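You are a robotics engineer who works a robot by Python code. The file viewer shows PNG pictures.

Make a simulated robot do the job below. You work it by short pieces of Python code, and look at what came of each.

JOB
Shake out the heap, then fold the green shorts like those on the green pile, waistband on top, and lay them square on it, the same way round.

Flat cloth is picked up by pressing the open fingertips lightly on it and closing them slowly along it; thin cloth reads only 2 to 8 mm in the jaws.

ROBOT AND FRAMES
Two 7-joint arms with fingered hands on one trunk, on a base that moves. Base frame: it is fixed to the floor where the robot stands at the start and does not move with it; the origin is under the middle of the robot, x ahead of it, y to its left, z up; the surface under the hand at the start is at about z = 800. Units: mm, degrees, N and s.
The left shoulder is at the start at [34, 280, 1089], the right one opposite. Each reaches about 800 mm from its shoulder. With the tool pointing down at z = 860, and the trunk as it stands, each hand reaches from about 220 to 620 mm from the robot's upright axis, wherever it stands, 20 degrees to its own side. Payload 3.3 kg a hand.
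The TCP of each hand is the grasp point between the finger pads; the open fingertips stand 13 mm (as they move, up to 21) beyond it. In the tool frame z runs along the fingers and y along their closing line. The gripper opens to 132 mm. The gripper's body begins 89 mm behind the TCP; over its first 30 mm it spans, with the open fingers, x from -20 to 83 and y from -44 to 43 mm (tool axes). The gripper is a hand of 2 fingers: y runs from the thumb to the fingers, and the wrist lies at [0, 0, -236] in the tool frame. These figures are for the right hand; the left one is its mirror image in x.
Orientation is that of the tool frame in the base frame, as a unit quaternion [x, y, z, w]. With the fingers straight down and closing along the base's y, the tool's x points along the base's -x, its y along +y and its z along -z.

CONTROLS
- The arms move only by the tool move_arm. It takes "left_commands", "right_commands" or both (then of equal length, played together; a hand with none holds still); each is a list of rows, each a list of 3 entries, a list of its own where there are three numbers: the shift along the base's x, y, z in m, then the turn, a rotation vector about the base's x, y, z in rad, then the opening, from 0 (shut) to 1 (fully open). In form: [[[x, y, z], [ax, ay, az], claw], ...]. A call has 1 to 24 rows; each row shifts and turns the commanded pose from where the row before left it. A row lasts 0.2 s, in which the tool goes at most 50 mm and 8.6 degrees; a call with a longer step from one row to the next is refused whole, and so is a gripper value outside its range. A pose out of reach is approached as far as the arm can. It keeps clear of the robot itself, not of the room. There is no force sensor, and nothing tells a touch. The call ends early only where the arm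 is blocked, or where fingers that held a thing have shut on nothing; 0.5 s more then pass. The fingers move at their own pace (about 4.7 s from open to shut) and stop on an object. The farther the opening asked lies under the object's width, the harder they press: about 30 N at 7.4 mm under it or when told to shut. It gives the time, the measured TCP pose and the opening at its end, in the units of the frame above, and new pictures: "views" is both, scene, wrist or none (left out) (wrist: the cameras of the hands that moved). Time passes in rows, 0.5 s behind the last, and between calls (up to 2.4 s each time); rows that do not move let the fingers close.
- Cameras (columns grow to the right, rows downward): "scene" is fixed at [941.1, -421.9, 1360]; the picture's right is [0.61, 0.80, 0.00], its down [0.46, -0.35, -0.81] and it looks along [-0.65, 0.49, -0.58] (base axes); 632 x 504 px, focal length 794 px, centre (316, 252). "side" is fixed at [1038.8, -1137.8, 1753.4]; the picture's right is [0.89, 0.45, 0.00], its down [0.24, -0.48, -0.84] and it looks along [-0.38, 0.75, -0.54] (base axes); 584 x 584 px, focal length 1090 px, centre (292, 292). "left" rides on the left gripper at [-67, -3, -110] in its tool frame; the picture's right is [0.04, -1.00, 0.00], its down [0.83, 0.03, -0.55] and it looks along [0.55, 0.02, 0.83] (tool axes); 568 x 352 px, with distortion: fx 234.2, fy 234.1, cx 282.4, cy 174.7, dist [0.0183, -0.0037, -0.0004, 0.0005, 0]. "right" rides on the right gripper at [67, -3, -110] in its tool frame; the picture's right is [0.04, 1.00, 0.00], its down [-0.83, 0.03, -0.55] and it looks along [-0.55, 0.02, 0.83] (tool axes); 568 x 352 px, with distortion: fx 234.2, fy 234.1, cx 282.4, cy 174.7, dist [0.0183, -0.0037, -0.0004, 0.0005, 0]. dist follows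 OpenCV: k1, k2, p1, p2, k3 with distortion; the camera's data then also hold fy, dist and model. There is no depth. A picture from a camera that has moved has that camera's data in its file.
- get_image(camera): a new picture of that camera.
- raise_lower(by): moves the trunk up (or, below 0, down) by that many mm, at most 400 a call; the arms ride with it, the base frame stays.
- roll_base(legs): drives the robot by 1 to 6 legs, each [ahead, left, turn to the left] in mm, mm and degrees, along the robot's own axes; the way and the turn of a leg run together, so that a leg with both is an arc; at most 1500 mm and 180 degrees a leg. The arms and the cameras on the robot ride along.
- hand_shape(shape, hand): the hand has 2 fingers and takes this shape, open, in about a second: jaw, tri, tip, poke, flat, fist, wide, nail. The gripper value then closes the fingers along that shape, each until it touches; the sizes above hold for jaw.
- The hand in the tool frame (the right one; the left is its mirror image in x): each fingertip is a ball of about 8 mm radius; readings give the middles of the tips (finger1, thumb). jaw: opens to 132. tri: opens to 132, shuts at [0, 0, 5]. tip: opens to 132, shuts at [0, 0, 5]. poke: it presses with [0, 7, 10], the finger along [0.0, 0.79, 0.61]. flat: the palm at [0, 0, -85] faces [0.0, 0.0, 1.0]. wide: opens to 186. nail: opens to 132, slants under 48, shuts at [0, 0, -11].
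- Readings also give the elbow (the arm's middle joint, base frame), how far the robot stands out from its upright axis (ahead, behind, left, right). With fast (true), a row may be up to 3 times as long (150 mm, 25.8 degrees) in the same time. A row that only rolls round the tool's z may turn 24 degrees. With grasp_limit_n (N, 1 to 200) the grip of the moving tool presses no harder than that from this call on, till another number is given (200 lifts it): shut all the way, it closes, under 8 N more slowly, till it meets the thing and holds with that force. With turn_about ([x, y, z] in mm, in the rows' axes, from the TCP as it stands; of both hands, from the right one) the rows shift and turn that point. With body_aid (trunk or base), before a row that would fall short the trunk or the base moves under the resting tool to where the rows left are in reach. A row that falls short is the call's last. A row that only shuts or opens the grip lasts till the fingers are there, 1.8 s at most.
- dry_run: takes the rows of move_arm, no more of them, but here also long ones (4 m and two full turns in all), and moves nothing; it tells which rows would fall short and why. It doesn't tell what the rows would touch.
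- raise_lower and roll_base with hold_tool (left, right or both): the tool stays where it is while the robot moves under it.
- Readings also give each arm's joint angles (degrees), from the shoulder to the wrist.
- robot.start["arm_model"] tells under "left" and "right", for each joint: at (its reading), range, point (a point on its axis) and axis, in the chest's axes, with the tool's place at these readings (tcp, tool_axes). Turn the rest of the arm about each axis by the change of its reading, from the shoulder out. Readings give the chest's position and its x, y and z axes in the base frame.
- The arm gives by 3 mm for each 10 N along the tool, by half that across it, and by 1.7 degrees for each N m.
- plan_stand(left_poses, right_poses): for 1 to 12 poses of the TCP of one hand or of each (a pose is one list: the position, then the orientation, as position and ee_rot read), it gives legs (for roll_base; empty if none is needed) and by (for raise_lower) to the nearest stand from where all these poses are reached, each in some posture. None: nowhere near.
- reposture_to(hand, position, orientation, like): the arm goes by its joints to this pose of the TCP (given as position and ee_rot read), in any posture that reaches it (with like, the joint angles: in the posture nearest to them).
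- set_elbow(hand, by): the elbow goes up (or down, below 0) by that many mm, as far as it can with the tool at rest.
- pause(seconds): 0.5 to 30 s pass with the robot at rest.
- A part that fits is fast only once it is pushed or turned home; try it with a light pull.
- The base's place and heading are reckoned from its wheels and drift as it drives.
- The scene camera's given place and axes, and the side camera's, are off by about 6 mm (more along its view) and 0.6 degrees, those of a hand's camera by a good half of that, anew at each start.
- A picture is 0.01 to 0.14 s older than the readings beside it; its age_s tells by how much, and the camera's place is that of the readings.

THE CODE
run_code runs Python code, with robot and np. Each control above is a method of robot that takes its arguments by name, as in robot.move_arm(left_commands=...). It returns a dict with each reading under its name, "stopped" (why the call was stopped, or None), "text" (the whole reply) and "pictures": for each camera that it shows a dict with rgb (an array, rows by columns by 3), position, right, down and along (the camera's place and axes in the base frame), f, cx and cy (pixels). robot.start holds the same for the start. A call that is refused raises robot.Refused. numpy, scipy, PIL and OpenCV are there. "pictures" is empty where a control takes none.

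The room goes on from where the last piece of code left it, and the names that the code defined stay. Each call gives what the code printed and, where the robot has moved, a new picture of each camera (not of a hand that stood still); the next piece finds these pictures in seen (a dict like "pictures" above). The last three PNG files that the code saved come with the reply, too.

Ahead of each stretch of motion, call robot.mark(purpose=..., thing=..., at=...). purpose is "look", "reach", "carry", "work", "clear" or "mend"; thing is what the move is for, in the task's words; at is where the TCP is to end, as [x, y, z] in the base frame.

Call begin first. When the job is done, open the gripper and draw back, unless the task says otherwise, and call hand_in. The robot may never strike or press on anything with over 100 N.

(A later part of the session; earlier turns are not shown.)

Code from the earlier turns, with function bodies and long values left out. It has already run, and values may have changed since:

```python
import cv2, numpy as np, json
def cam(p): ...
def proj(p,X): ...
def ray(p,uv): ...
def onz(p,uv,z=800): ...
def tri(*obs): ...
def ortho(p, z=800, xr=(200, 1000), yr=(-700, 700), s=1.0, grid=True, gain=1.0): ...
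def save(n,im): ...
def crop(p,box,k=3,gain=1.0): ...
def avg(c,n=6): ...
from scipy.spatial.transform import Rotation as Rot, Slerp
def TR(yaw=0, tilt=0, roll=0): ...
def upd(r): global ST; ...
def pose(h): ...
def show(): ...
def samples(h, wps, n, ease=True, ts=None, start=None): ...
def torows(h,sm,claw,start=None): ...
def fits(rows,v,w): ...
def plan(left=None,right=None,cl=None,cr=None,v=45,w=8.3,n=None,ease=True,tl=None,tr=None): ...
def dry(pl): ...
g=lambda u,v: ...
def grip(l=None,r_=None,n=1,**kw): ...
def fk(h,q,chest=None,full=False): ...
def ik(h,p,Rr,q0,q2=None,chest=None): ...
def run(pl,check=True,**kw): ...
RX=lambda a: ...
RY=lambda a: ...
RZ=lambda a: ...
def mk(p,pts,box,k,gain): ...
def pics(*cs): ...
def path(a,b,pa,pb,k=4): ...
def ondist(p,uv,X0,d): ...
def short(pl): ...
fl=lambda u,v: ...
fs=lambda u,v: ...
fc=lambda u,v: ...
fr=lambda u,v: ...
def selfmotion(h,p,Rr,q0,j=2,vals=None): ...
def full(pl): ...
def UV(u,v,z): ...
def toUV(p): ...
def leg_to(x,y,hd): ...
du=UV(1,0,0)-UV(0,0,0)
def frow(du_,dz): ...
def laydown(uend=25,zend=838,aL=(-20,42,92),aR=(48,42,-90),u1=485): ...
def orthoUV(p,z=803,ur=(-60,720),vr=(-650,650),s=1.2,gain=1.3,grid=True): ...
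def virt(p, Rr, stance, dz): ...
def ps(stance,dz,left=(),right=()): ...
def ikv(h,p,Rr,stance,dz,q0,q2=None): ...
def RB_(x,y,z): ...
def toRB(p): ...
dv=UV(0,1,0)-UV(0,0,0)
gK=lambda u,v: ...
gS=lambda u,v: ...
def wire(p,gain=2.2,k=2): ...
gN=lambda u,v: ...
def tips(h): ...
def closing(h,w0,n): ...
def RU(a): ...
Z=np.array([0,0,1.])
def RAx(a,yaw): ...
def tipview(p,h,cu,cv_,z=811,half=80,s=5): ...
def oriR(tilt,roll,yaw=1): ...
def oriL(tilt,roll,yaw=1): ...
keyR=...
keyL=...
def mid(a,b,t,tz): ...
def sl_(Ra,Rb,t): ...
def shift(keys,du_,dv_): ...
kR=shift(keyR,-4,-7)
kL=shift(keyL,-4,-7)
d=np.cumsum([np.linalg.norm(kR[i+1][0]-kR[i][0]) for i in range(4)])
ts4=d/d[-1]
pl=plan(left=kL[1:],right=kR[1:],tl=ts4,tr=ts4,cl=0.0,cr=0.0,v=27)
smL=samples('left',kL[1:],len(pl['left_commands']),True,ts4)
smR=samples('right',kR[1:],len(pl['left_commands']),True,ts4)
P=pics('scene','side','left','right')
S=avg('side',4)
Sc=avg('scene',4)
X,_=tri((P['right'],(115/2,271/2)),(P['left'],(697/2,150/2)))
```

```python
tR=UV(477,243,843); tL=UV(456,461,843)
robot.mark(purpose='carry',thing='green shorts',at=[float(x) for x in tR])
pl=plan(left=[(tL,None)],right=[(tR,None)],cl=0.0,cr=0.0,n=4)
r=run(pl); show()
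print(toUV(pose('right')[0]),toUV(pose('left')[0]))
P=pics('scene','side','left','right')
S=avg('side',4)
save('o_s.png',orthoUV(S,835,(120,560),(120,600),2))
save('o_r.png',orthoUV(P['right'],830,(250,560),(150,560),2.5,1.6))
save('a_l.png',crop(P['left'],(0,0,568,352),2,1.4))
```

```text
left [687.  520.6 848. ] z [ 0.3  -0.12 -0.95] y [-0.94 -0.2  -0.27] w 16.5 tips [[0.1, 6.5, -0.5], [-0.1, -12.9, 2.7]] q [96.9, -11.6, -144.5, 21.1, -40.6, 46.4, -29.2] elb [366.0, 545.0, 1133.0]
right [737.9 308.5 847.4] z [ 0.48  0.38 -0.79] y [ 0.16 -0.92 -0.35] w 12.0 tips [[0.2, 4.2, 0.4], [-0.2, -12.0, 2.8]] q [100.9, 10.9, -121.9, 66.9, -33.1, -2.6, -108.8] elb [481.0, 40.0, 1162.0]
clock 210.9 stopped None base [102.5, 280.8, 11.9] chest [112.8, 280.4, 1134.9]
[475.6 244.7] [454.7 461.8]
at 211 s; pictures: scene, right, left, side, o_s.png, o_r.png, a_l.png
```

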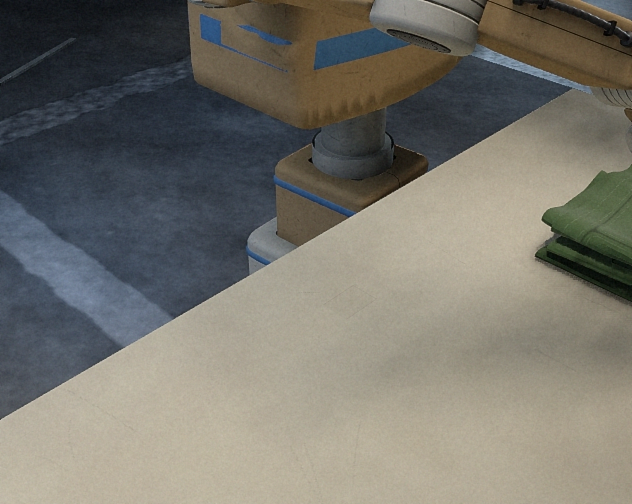

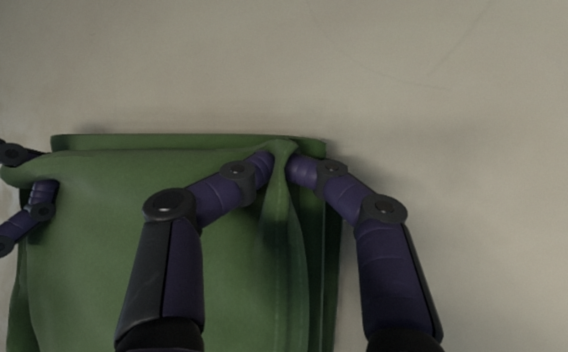

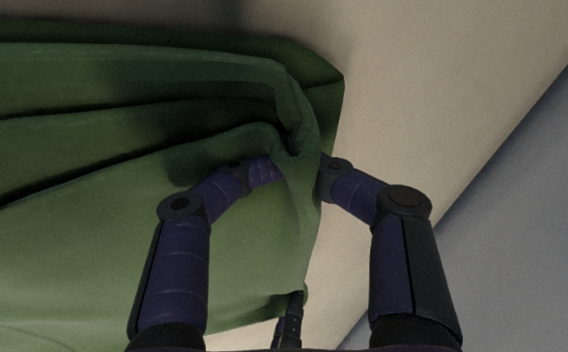

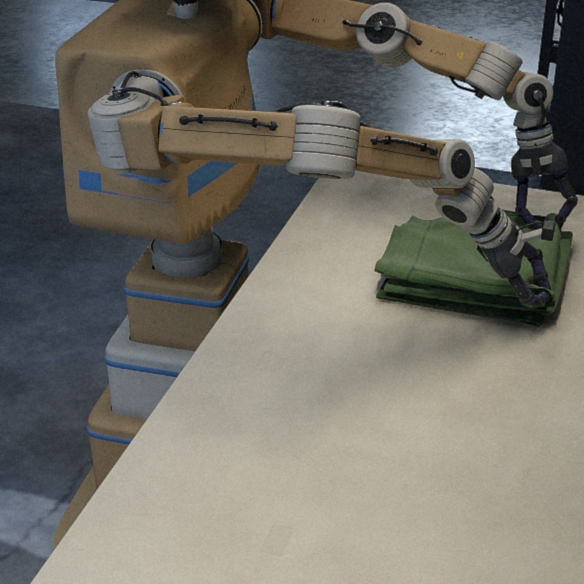

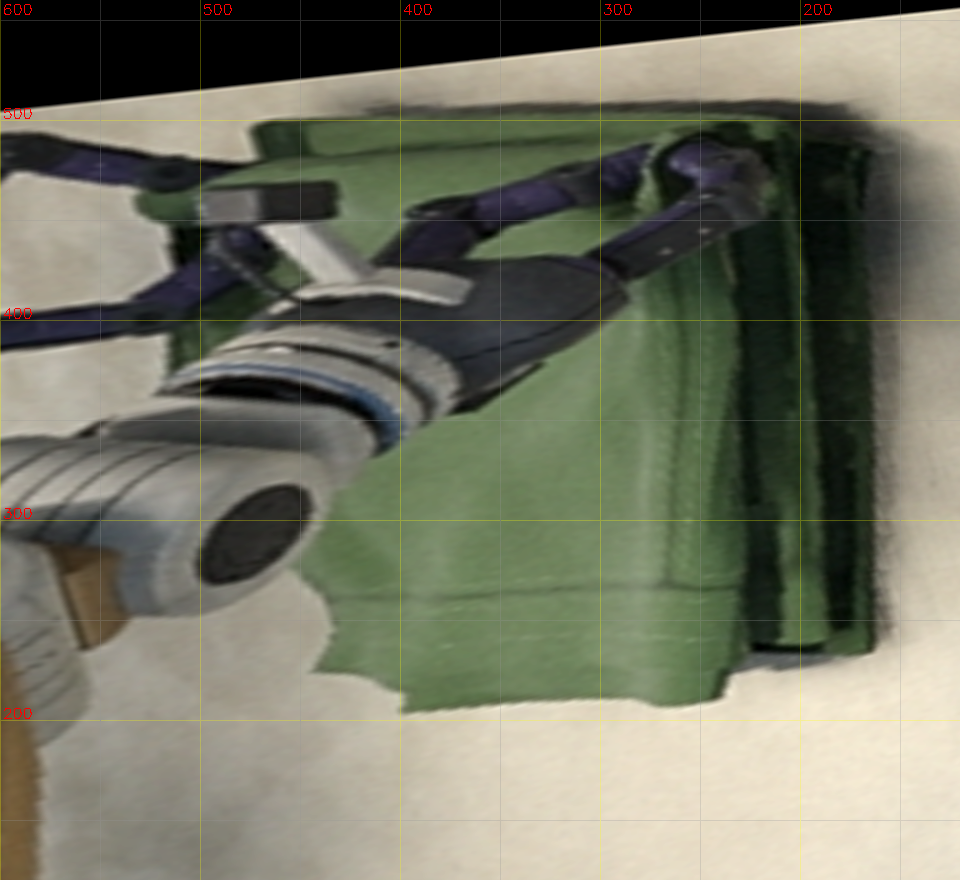

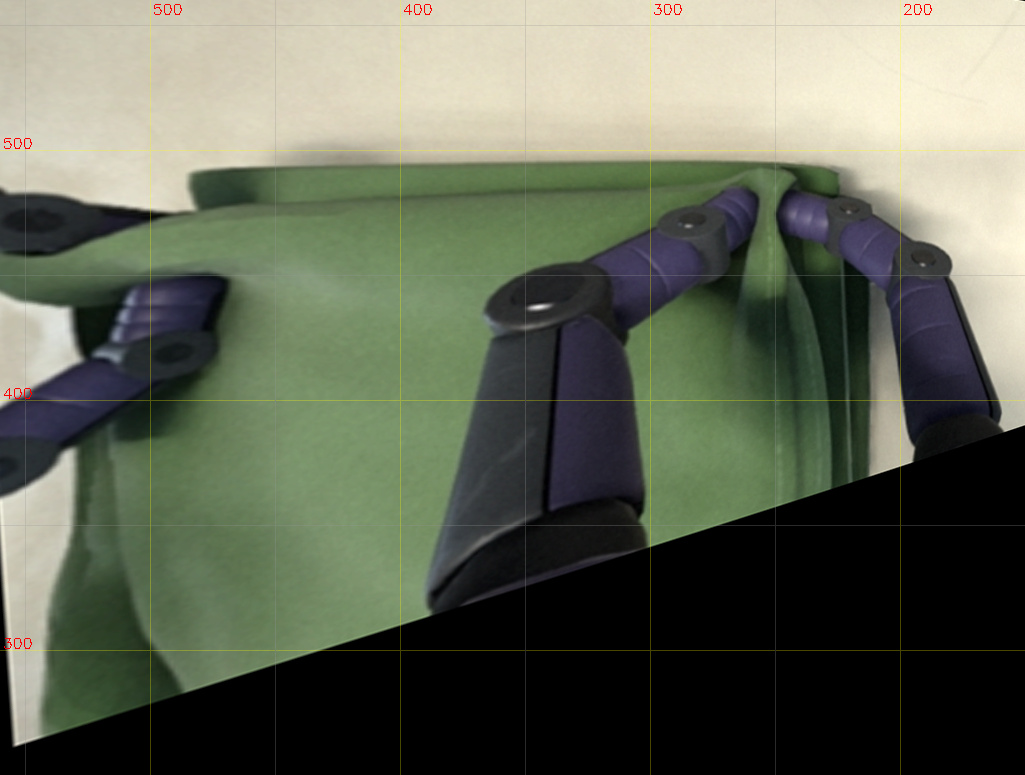

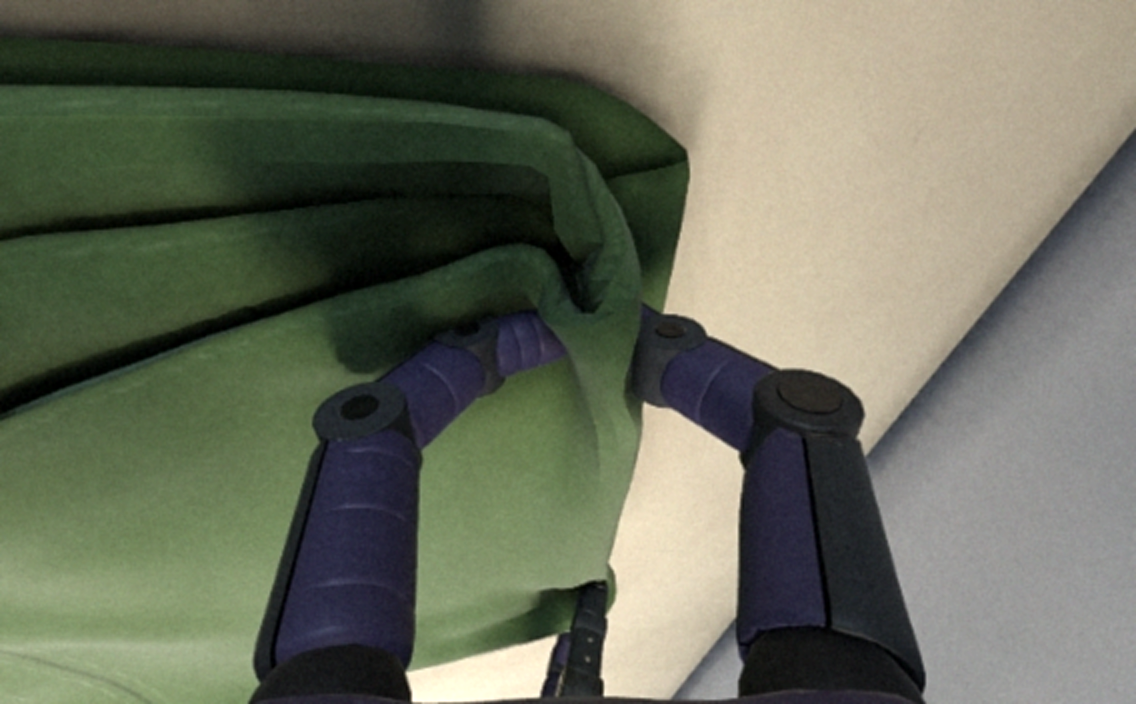

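```python
S=avg('side',6); Sc=avg('scene',6)
save('a_sc.png',crop(Sc,(512,150,632,310),8,1.5))
save('a_sd.png',crop(S,(360,195,480,325),9,1.5))
save('a_r.png',crop(avg('right',3),(230,110,400,352),5,1.8))
```

```text
at 211 s; pictures: a_sc.png, a_sd.png, a_r.png
```

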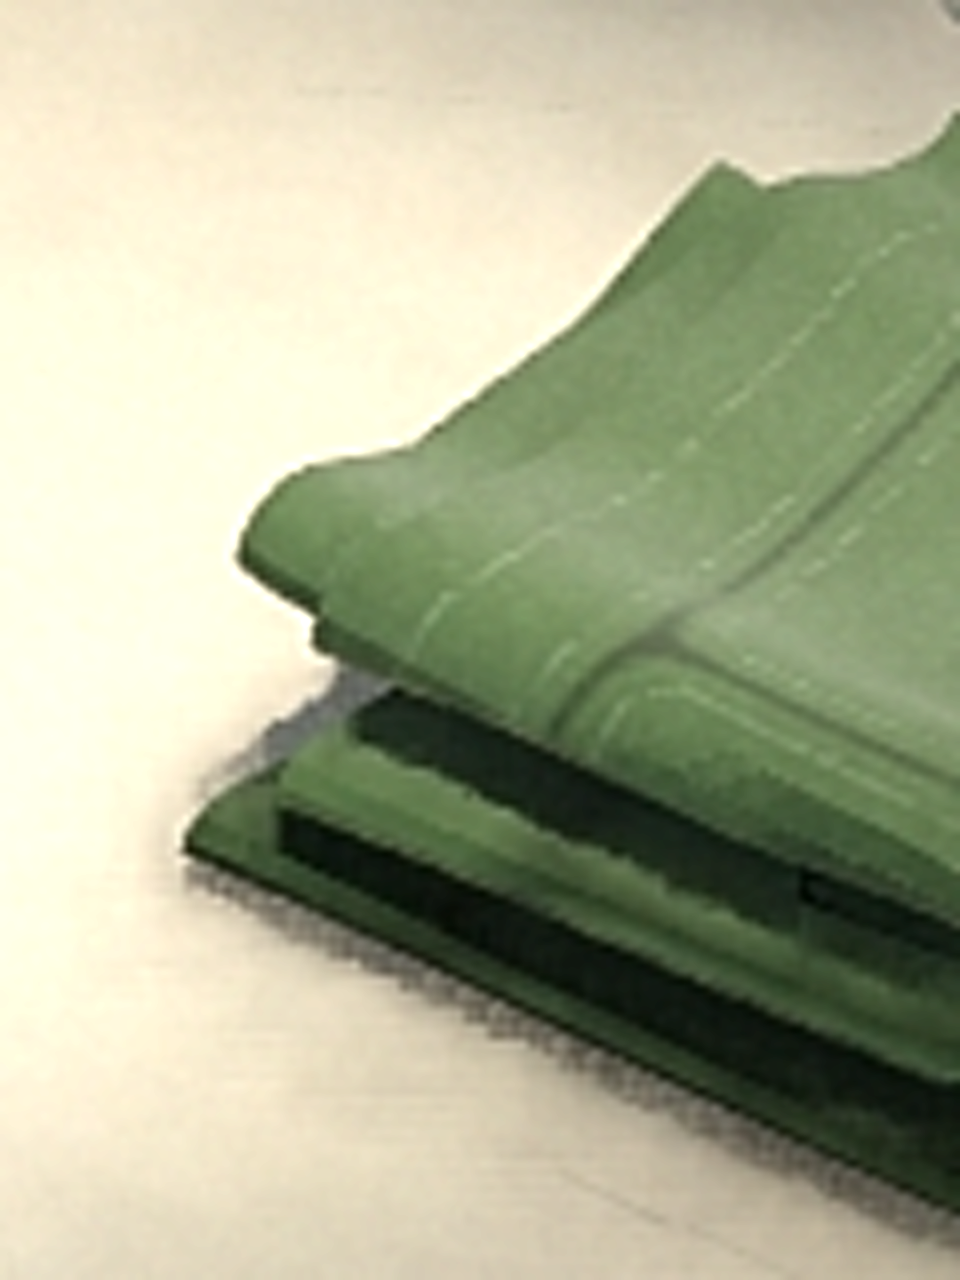

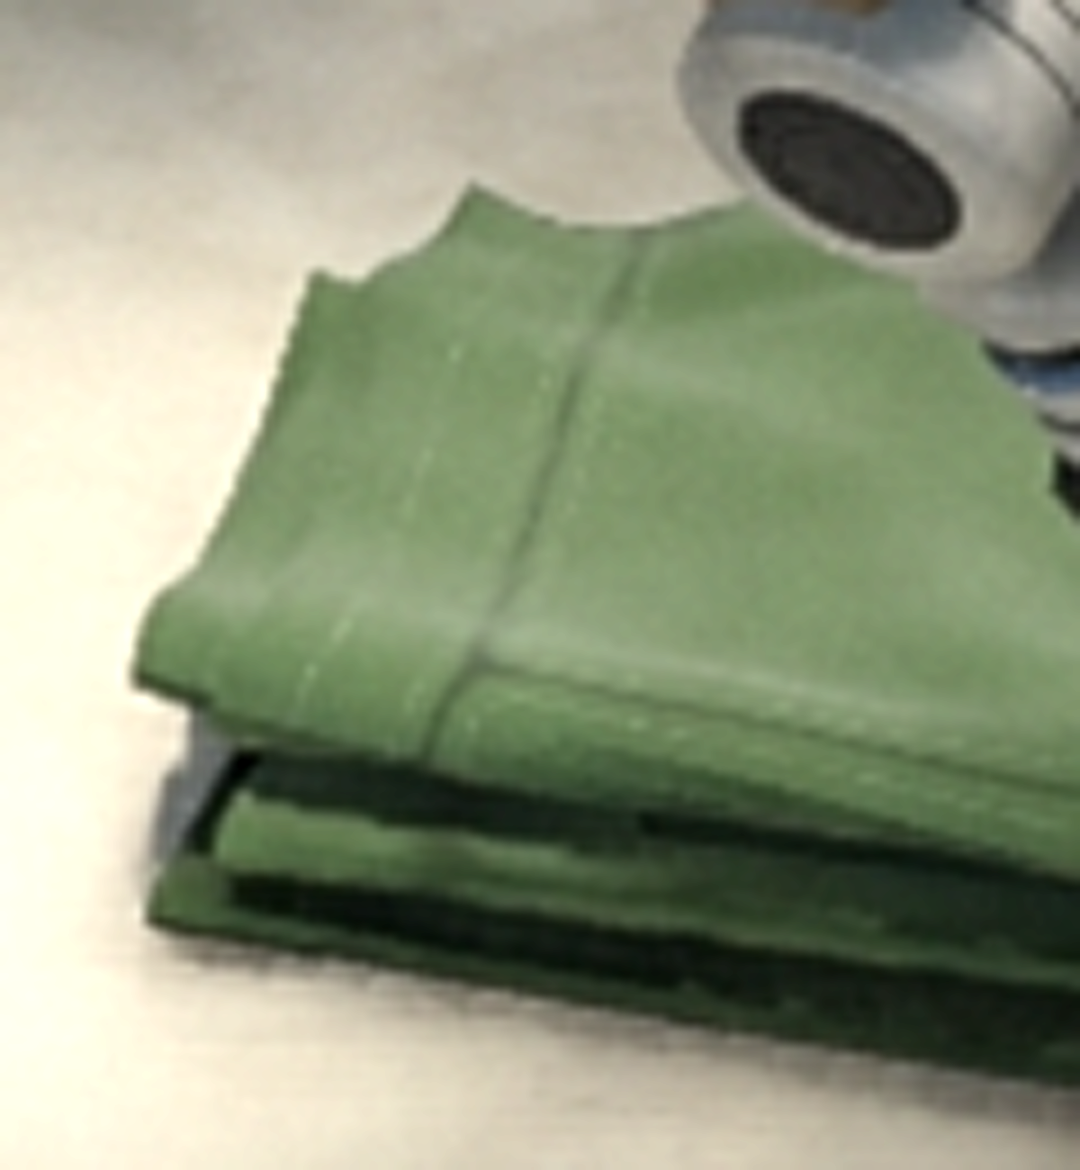

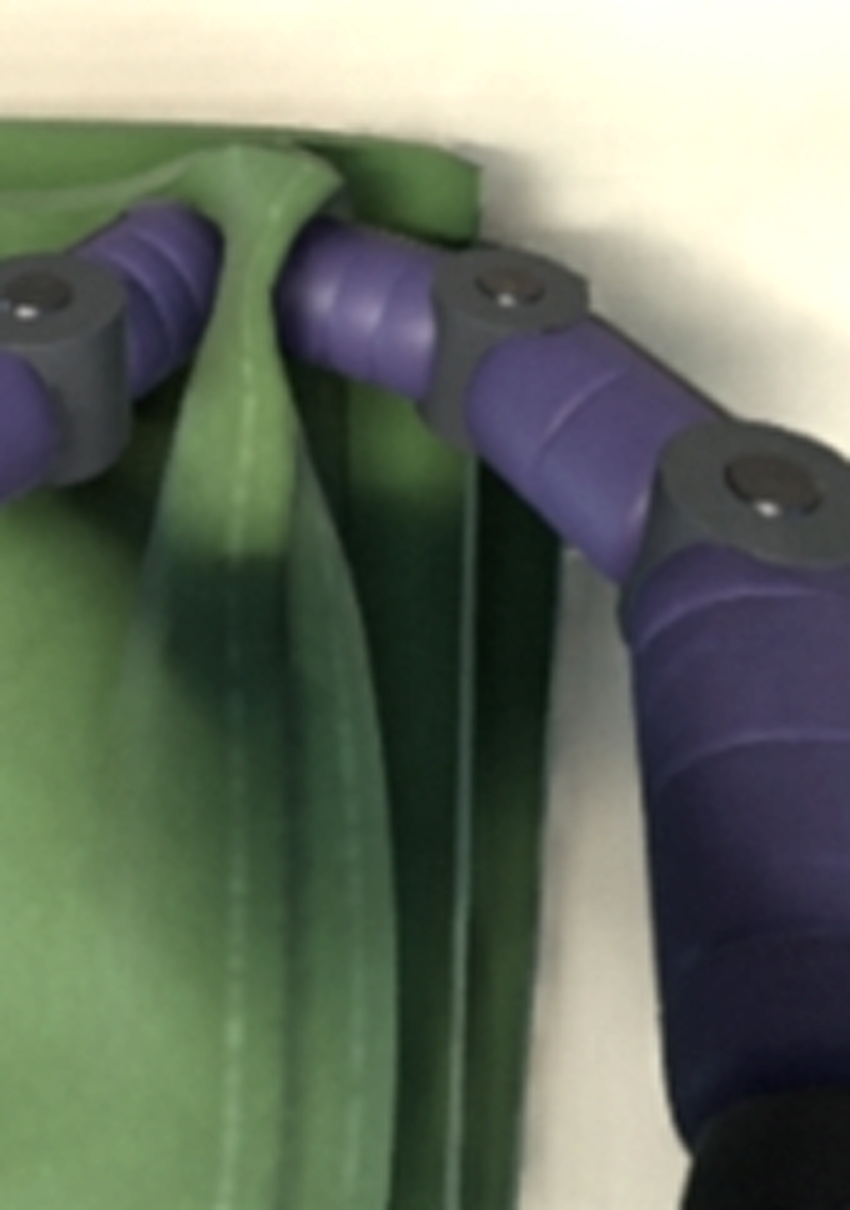

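```python
def sc_(x,y): return (512+x/8-0.5,150+y/8-0.5)
def sd_(x,y): return (360+x/9-0.5,195+y/9-0.5)
for nm,a,b in [('pile low corner',(184,853),(147,918)),('pile top corner',(277,785),(213,850)),('our waist corner',(238,555),(132,680)),('our seam x',(675,628),(483,655)),('lower half corner',(720,162),(315,268)),('leg hem',(800,868),(640,818))]:
    X,e=tri((Sc,sc_(*a)),(S,sd_(*b))); print(nm,toUV(X),X[2],e)
Pr=pics('right')['right']
for nm,a,zs in [('our edge',(392,1100),(835,845)),('pile line',(452,1100),(821,825)),('pile low',(522,1100),(805,810))]:
    for z in zs: print(nm,z,toUV(onz(Pr,(230+a[0]/5-.5,110+a[1]/5-.5),z)))
print(toUV(Pr['position']),Pr['position'][2])
```

```text
pile low corner [218.6 226.4] 796.7 [1.5, 1.5]
pile top corner [229.1 230.4] 811.8 [2.1, 2.1]
our waist corner [209.9 242.3] 837.5 [2.6, 2.6]
our seam x [269.8 260.3] 844.2 [2.7, 2.7]
lower half corner [205.9 390.9] 843.1 [2.2, 2.2]
leg hem [303.8 240.7] 828.5 [2.9, 2.9]
our edge 835 [381.3 227. ]
our edge 845 [388.2 225.2]
pile line 821 [373.9 222. ]
pile line 825 [376.6 221.5]
pile low 805 [365.9 214.7]
pile low 810 [369.2 214.3]
[474.1 202.1] 969.4
at 211 s; pictures: none, as the robot has not moved
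```

```python
RL0=pose('left')[1]
def tiltU(R,a): return Rot.from_rotvec(-dv*np.radians(a))*R
RL1=tiltU(RL0,2); RL2=tiltU(RL0,6)
print(RL2.as_matrix()[:,2])
tR=UV(488,237,858); tL=UV(471,454,862)
pl=plan(left=[(UV(455,461,861),RL1),(tL,RL2)],right=[(UV(476,244,858),None),(tR,None)],cl=0.0,cr=0.0,n=6,tl=[0.4,1],tr=[0.4,1])
print(full(pl)[:400])
robot.mark(purpose='carry',thing='green shorts',at=[float(x) for x in tR])
r=run(pl); show()
print(toUV(pose('right')[0]),toUV(pose('left')[0]))
P=pics('left','right')
S=avg('side',4); Sc=avg('scene',4)
save('o_s.png',orthoUV(S,835,(120,560),(120,600),2))
save('o_r.png',orthoUV(P['right'],830,(250,560),(150,560),2.5,1.6))
save('a_sc.png',crop(Sc,(512,150,632,310),8,1.5))
```

```text
[ 0.39736601 -0.1060474  -0.91151204]
every row is in reach
left [707.7 514.9 854. ] z [ 0.39 -0.11 -0.91] y [-0.91 -0.19 -0.37] w 15.5 tips [[-0.3, 6.2, 0.6], [-0.1, -12.9, 2.7]] q [97.8, -9.4, -131.2, 24.5, -46.7, 32.2, -38.0] elb [366.0, 551.0, 1141.0]
right [752.8 300.7 851.9] z [ 0.48  0.37 -0.79] y [ 0.15 -0.93 -0.34] w 12.0 tips [[-0.2, 5.5, 1.0], [0.6, -11.3, 3.2]] q [101.7, 11.1, -122.1, 64.6, -33.7, -0.1, -110.0] elb [481.0, 39.0, 1165.0]
clock 212.8 stopped None base [102.6, 280.7, 11.9] chest [118.3, 281.1, 1134.1]
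[489.3 234.9] [474.4 453.3]
at 213 s; pictures: scene, right, left, side, o_s.png, o_r.png, a_sc.png
```

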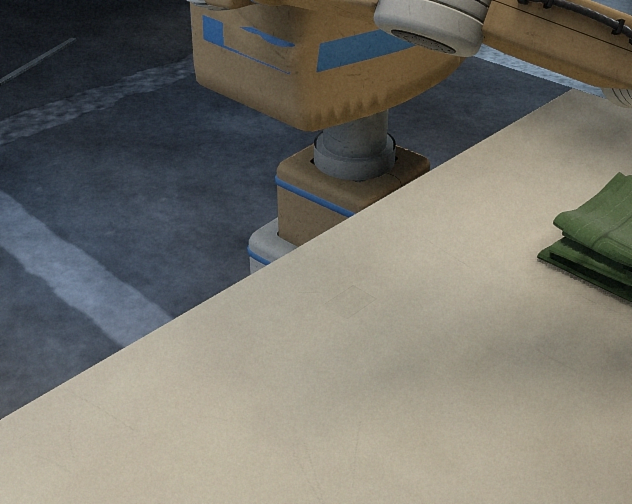

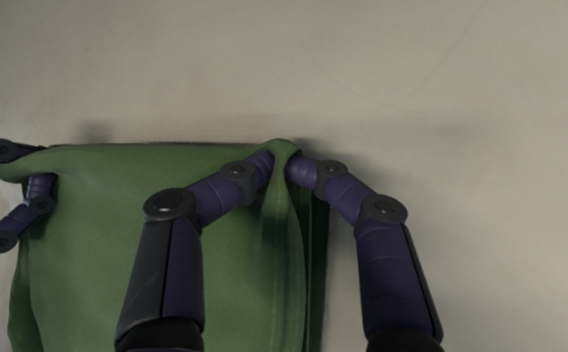

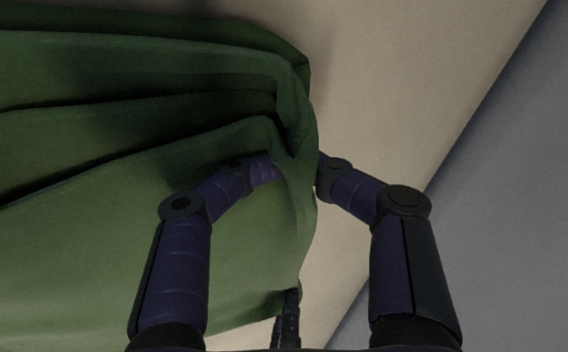

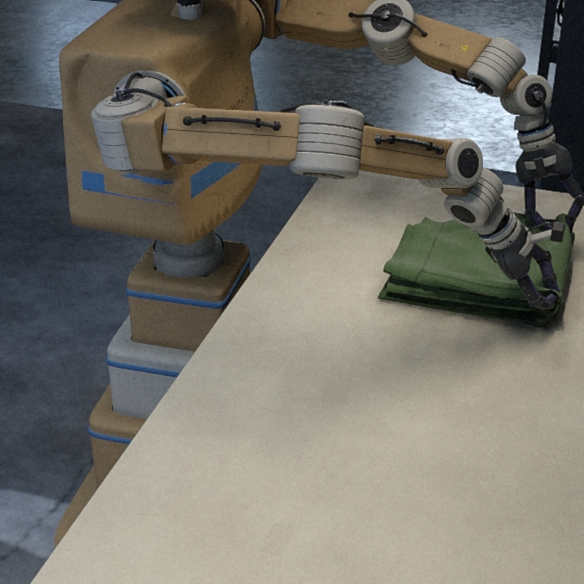

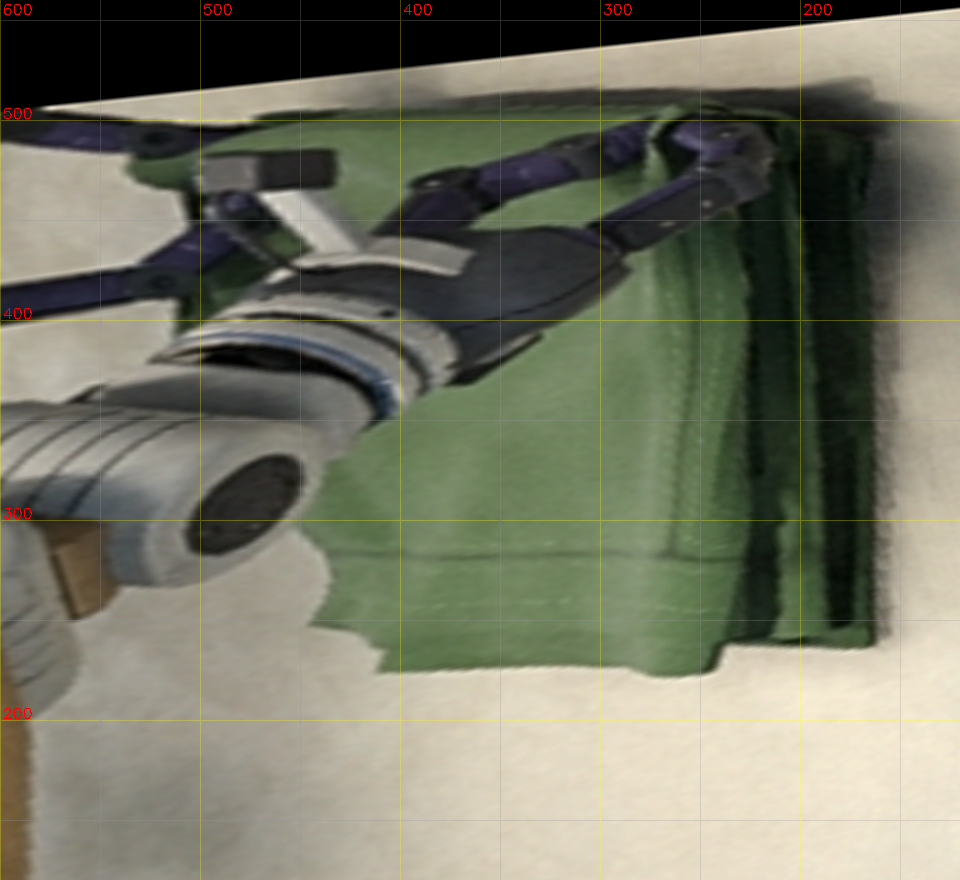

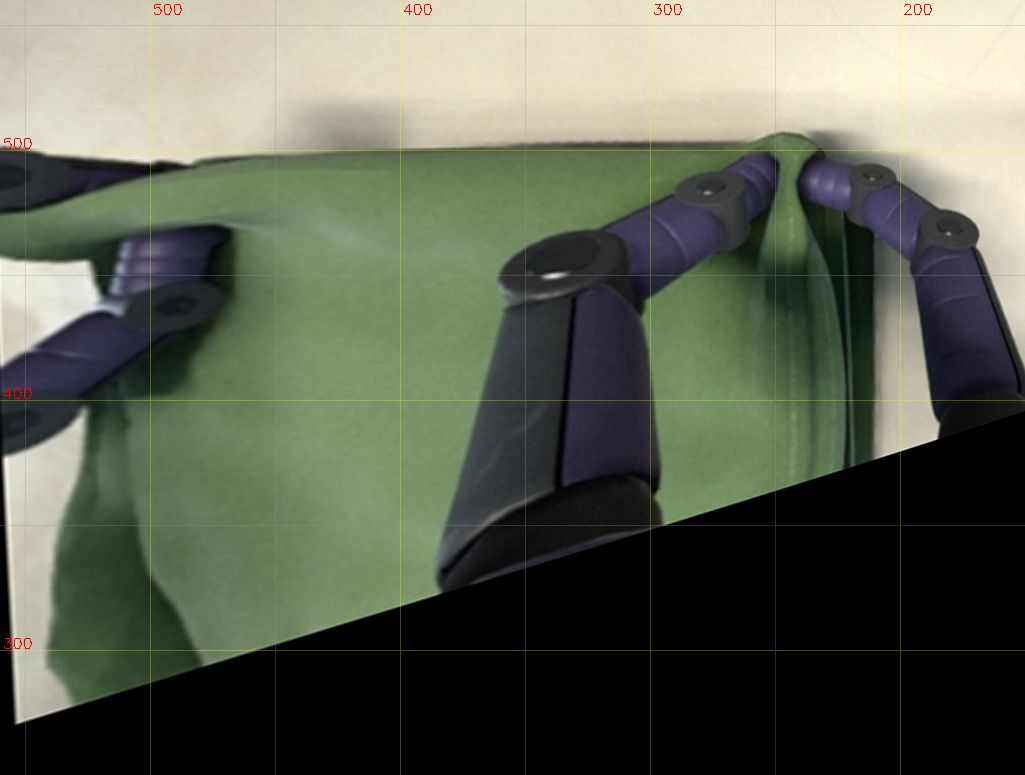

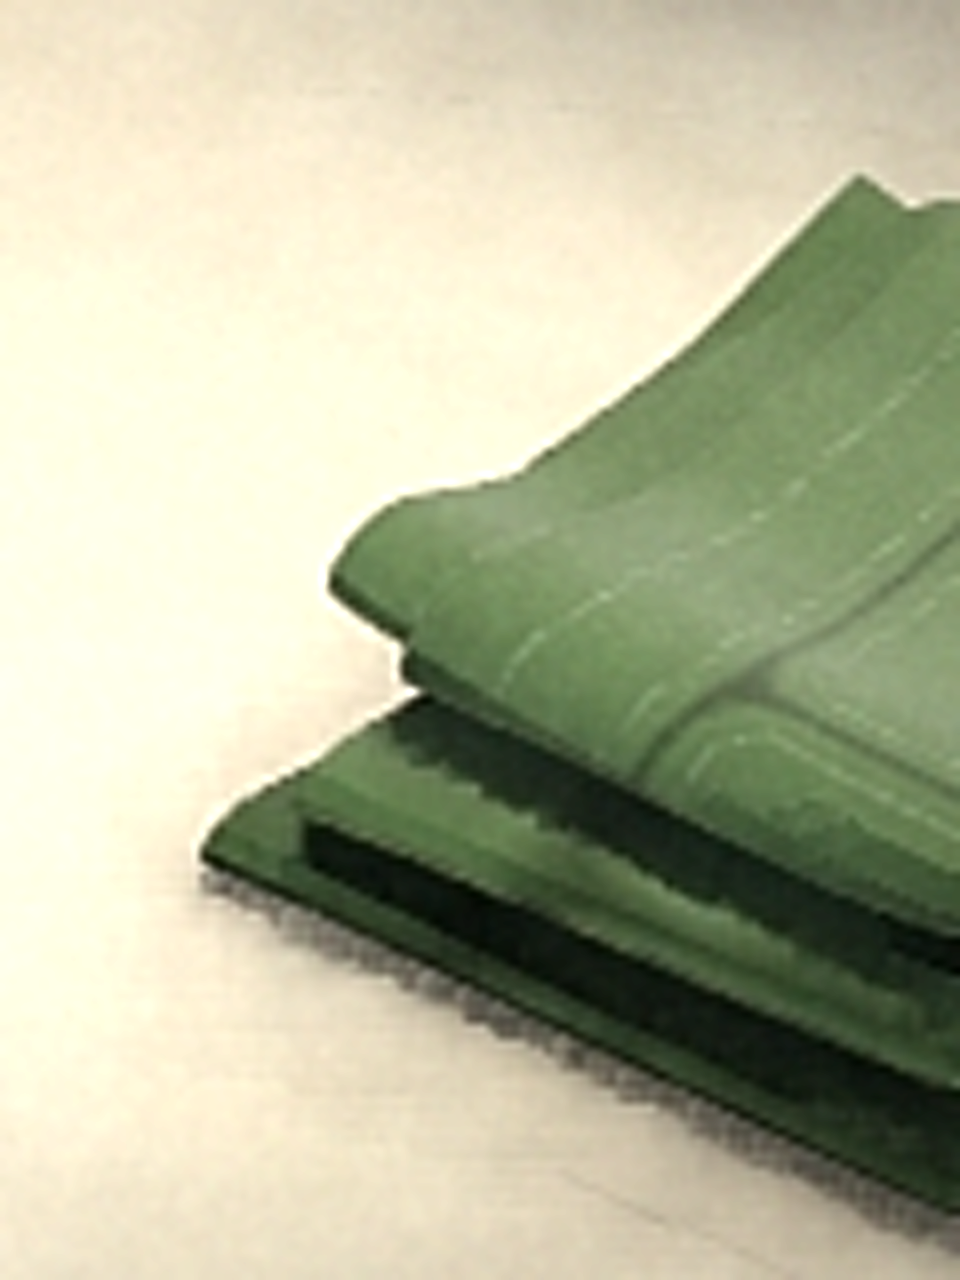

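```python
def row(d,c): return [(np.array(d,float)/1000).tolist(),[0,0,0],float(c)]
rr=[];ll=[]
for i in range(7):
    rr.append(row(-dv*1.2+Z*1.4,0.33)); ll.append(row(du*1.3+Z*1.5,0.33))
for dz in (5,10,14,12,6):
    rr.append(row(-dv*dz*0.2+Z*dz,0.4)); ll.append(row(du*dz*0.05+Z*dz,0.4))
robot.mark(purpose='clear',thing='green shorts',at=[float(x) for x in pose('right')[0]+Z*57-dv*18])
r=run({'left_commands':ll,'right_commands':rr}); show()
P=pics('left','right')
S=avg('side',4)
save('a_side.png',crop(S,(340,150,584,350),5,1.3))
save('a_l.png',crop(P['left'],(0,0,568,352),2,1.4))
save('a_r.png',crop(P['right'],(0,0,568,352),2,1.4))
```

```text
left [717.5 517.7 910.2] z [ 0.39 -0.11 -0.91] y [-0.91 -0.19 -0.37] w 53.0 tips [[-0.1, 34.9, 5.1], [-0.1, -34.7, 5.2]] q [103.8, -11.6, -142.9, 22.9, -41.0, 45.0, -29.0] elb [364.0, 544.0, 1167.0]
right [756.  282.4 908.4] z [ 0.48  0.37 -0.79] y [ 0.15 -0.93 -0.34] w 51.5 tips [[0.0, 34.1, 5.0], [0.6, -35.9, 5.2]] q [108.9, 15.0, -120.4, 69.2, -38.3, 3.2, -109.5] elb [476.0, 19.0, 1202.0]
clock 216.4 stopped None base [102.6, 280.7, 11.9] chest [118.9, 281.1, 1134.6]
at 216 s; pictures: scene, right, left, side, a_side.png, a_l.png, a_r.png
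```

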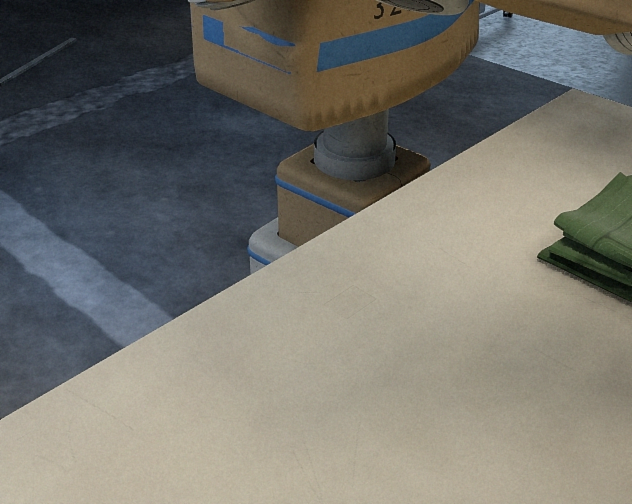

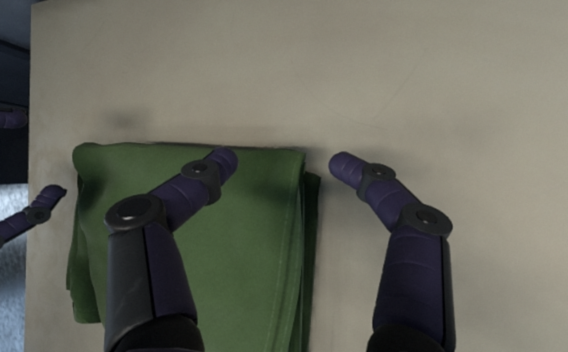

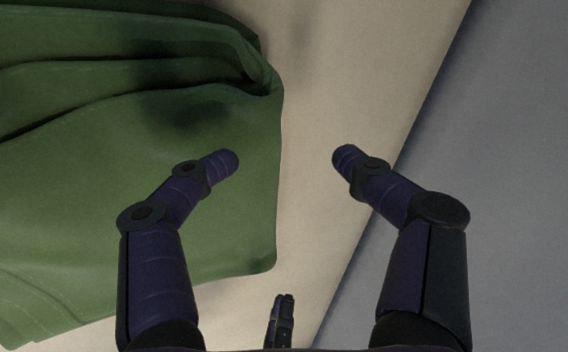

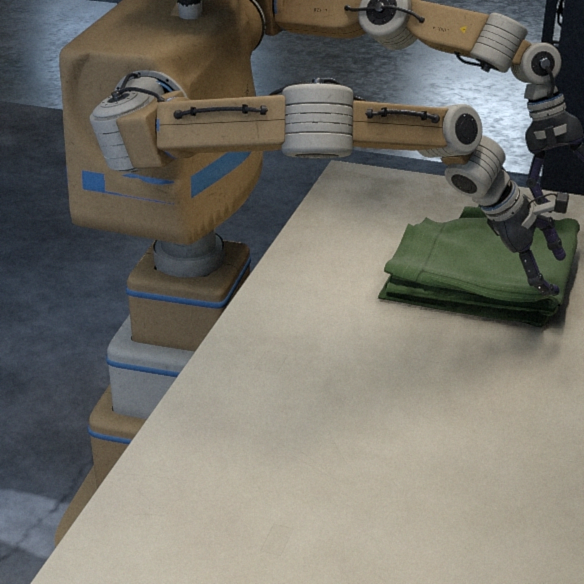

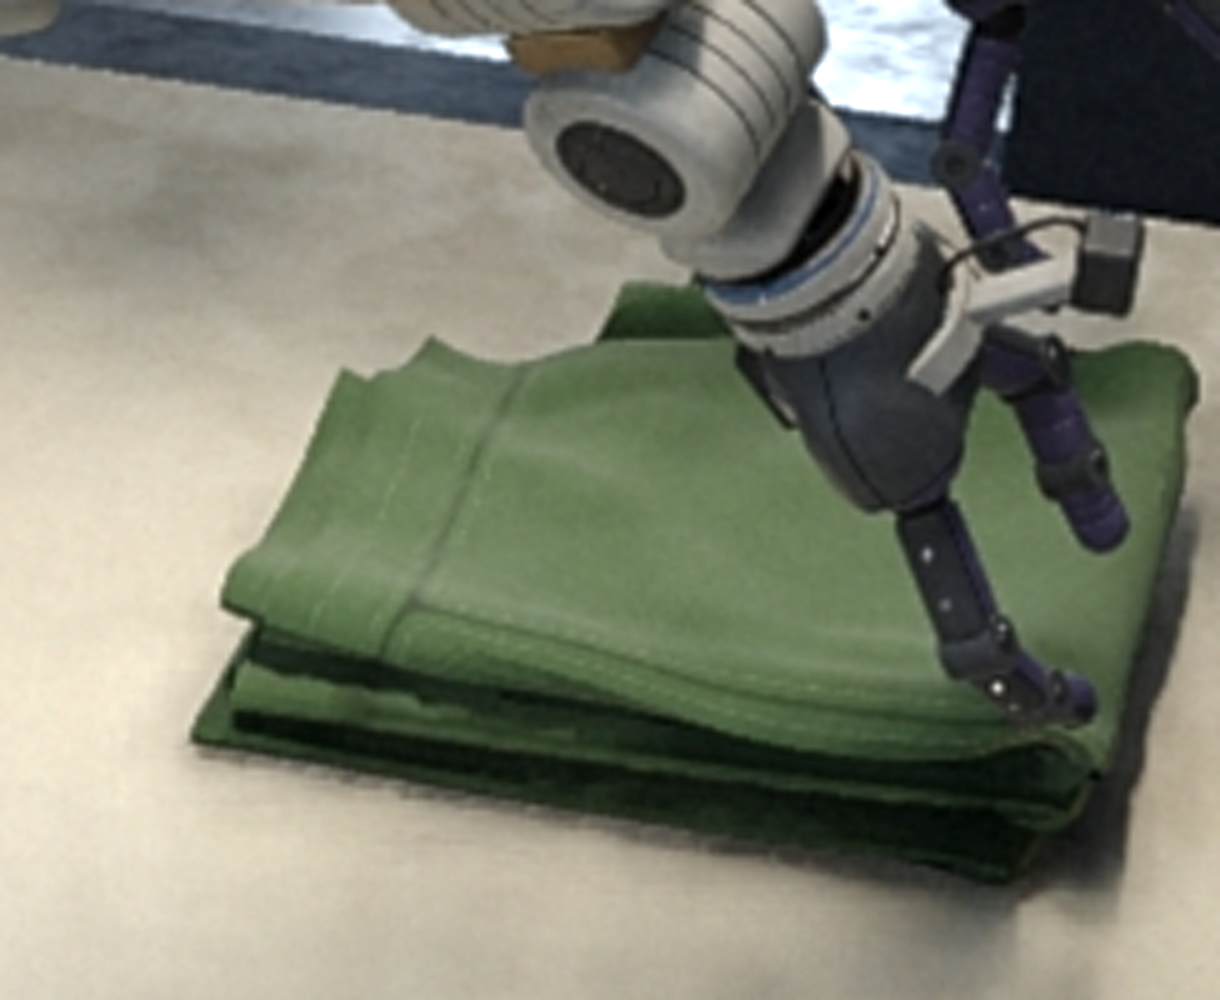

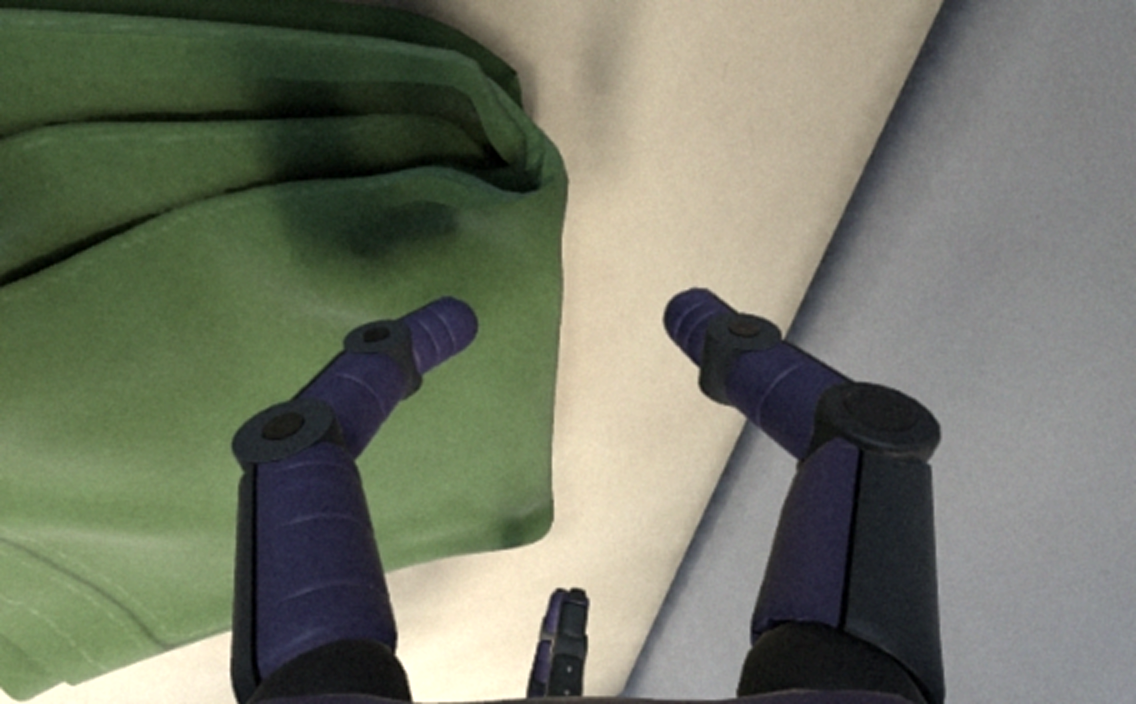

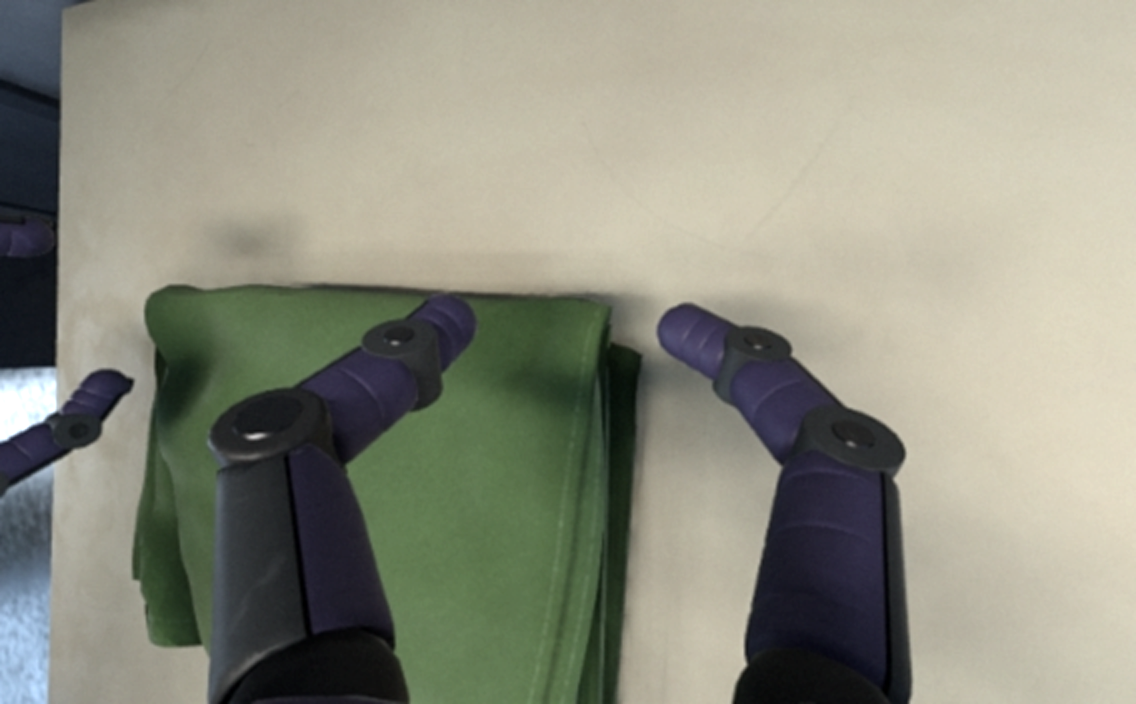

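```python
tL=UV(335,490,1010); tR=UV(330,215,1060)
pl=plan(left=[(UV(450,465,960),oriL(18,10)),(tL,oriL(6,5))],right=[(UV(460,212,970),oriR(26,20)),(tR,oriR(18,20))],cl=1.0,cr=1.0,v=35,tl=[0.35,1],tr=[0.35,1])
print(len(pl['left_commands']),full(pl)[:300])
robot.mark(purpose='clear',thing='green shorts',at=[float(x) for x in tR])
r=run(pl); show()
P={'left':avg('left',3),'right':avg('right',3)}
S=avg('side',4)
save('a_side.png',crop(S,(340,150,584,350),5,1.3))
save('a_l.png',crop(P['left'],(0,0,568,352),2,1.4))
save('a_r.png',crop(P['right'],(0,0,568,352),2,1.4))
```

```text
10 every row is in reach
left [ 564.1  531.8 1010.1] z [ 0.12 -0.07 -0.99] y [-0.98 -0.17 -0.11] w 132.0 tips [[-0.1, 73.7, 5.4], [0.3, -73.4, 5.0]] q [130.3, 4.8, -125.5, 65.6, -68.1, 44.3, -31.5] elb [309.0, 611.0, 1300.0]
right [ 597.8  260.  1059.8] z [ 0.25  0.37 -0.9 ] y [ 0.14 -0.93 -0.34] w 131.2 tips [[-0.1, 74.2, 4.9], [0.5, -74.6, 5.5]] q [134.7, 24.1, -108.6, 94.9, -60.7, 24.4, -94.1] elb [418.0, -37.0, 1313.0]
clock 219.6 stopped None base [102.6, 280.7, 11.9] chest [118.0, 281.1, 1134.0]
at 220 s; pictures: scene, right, left, side, a_side.png, a_l.png, a_r.png
```

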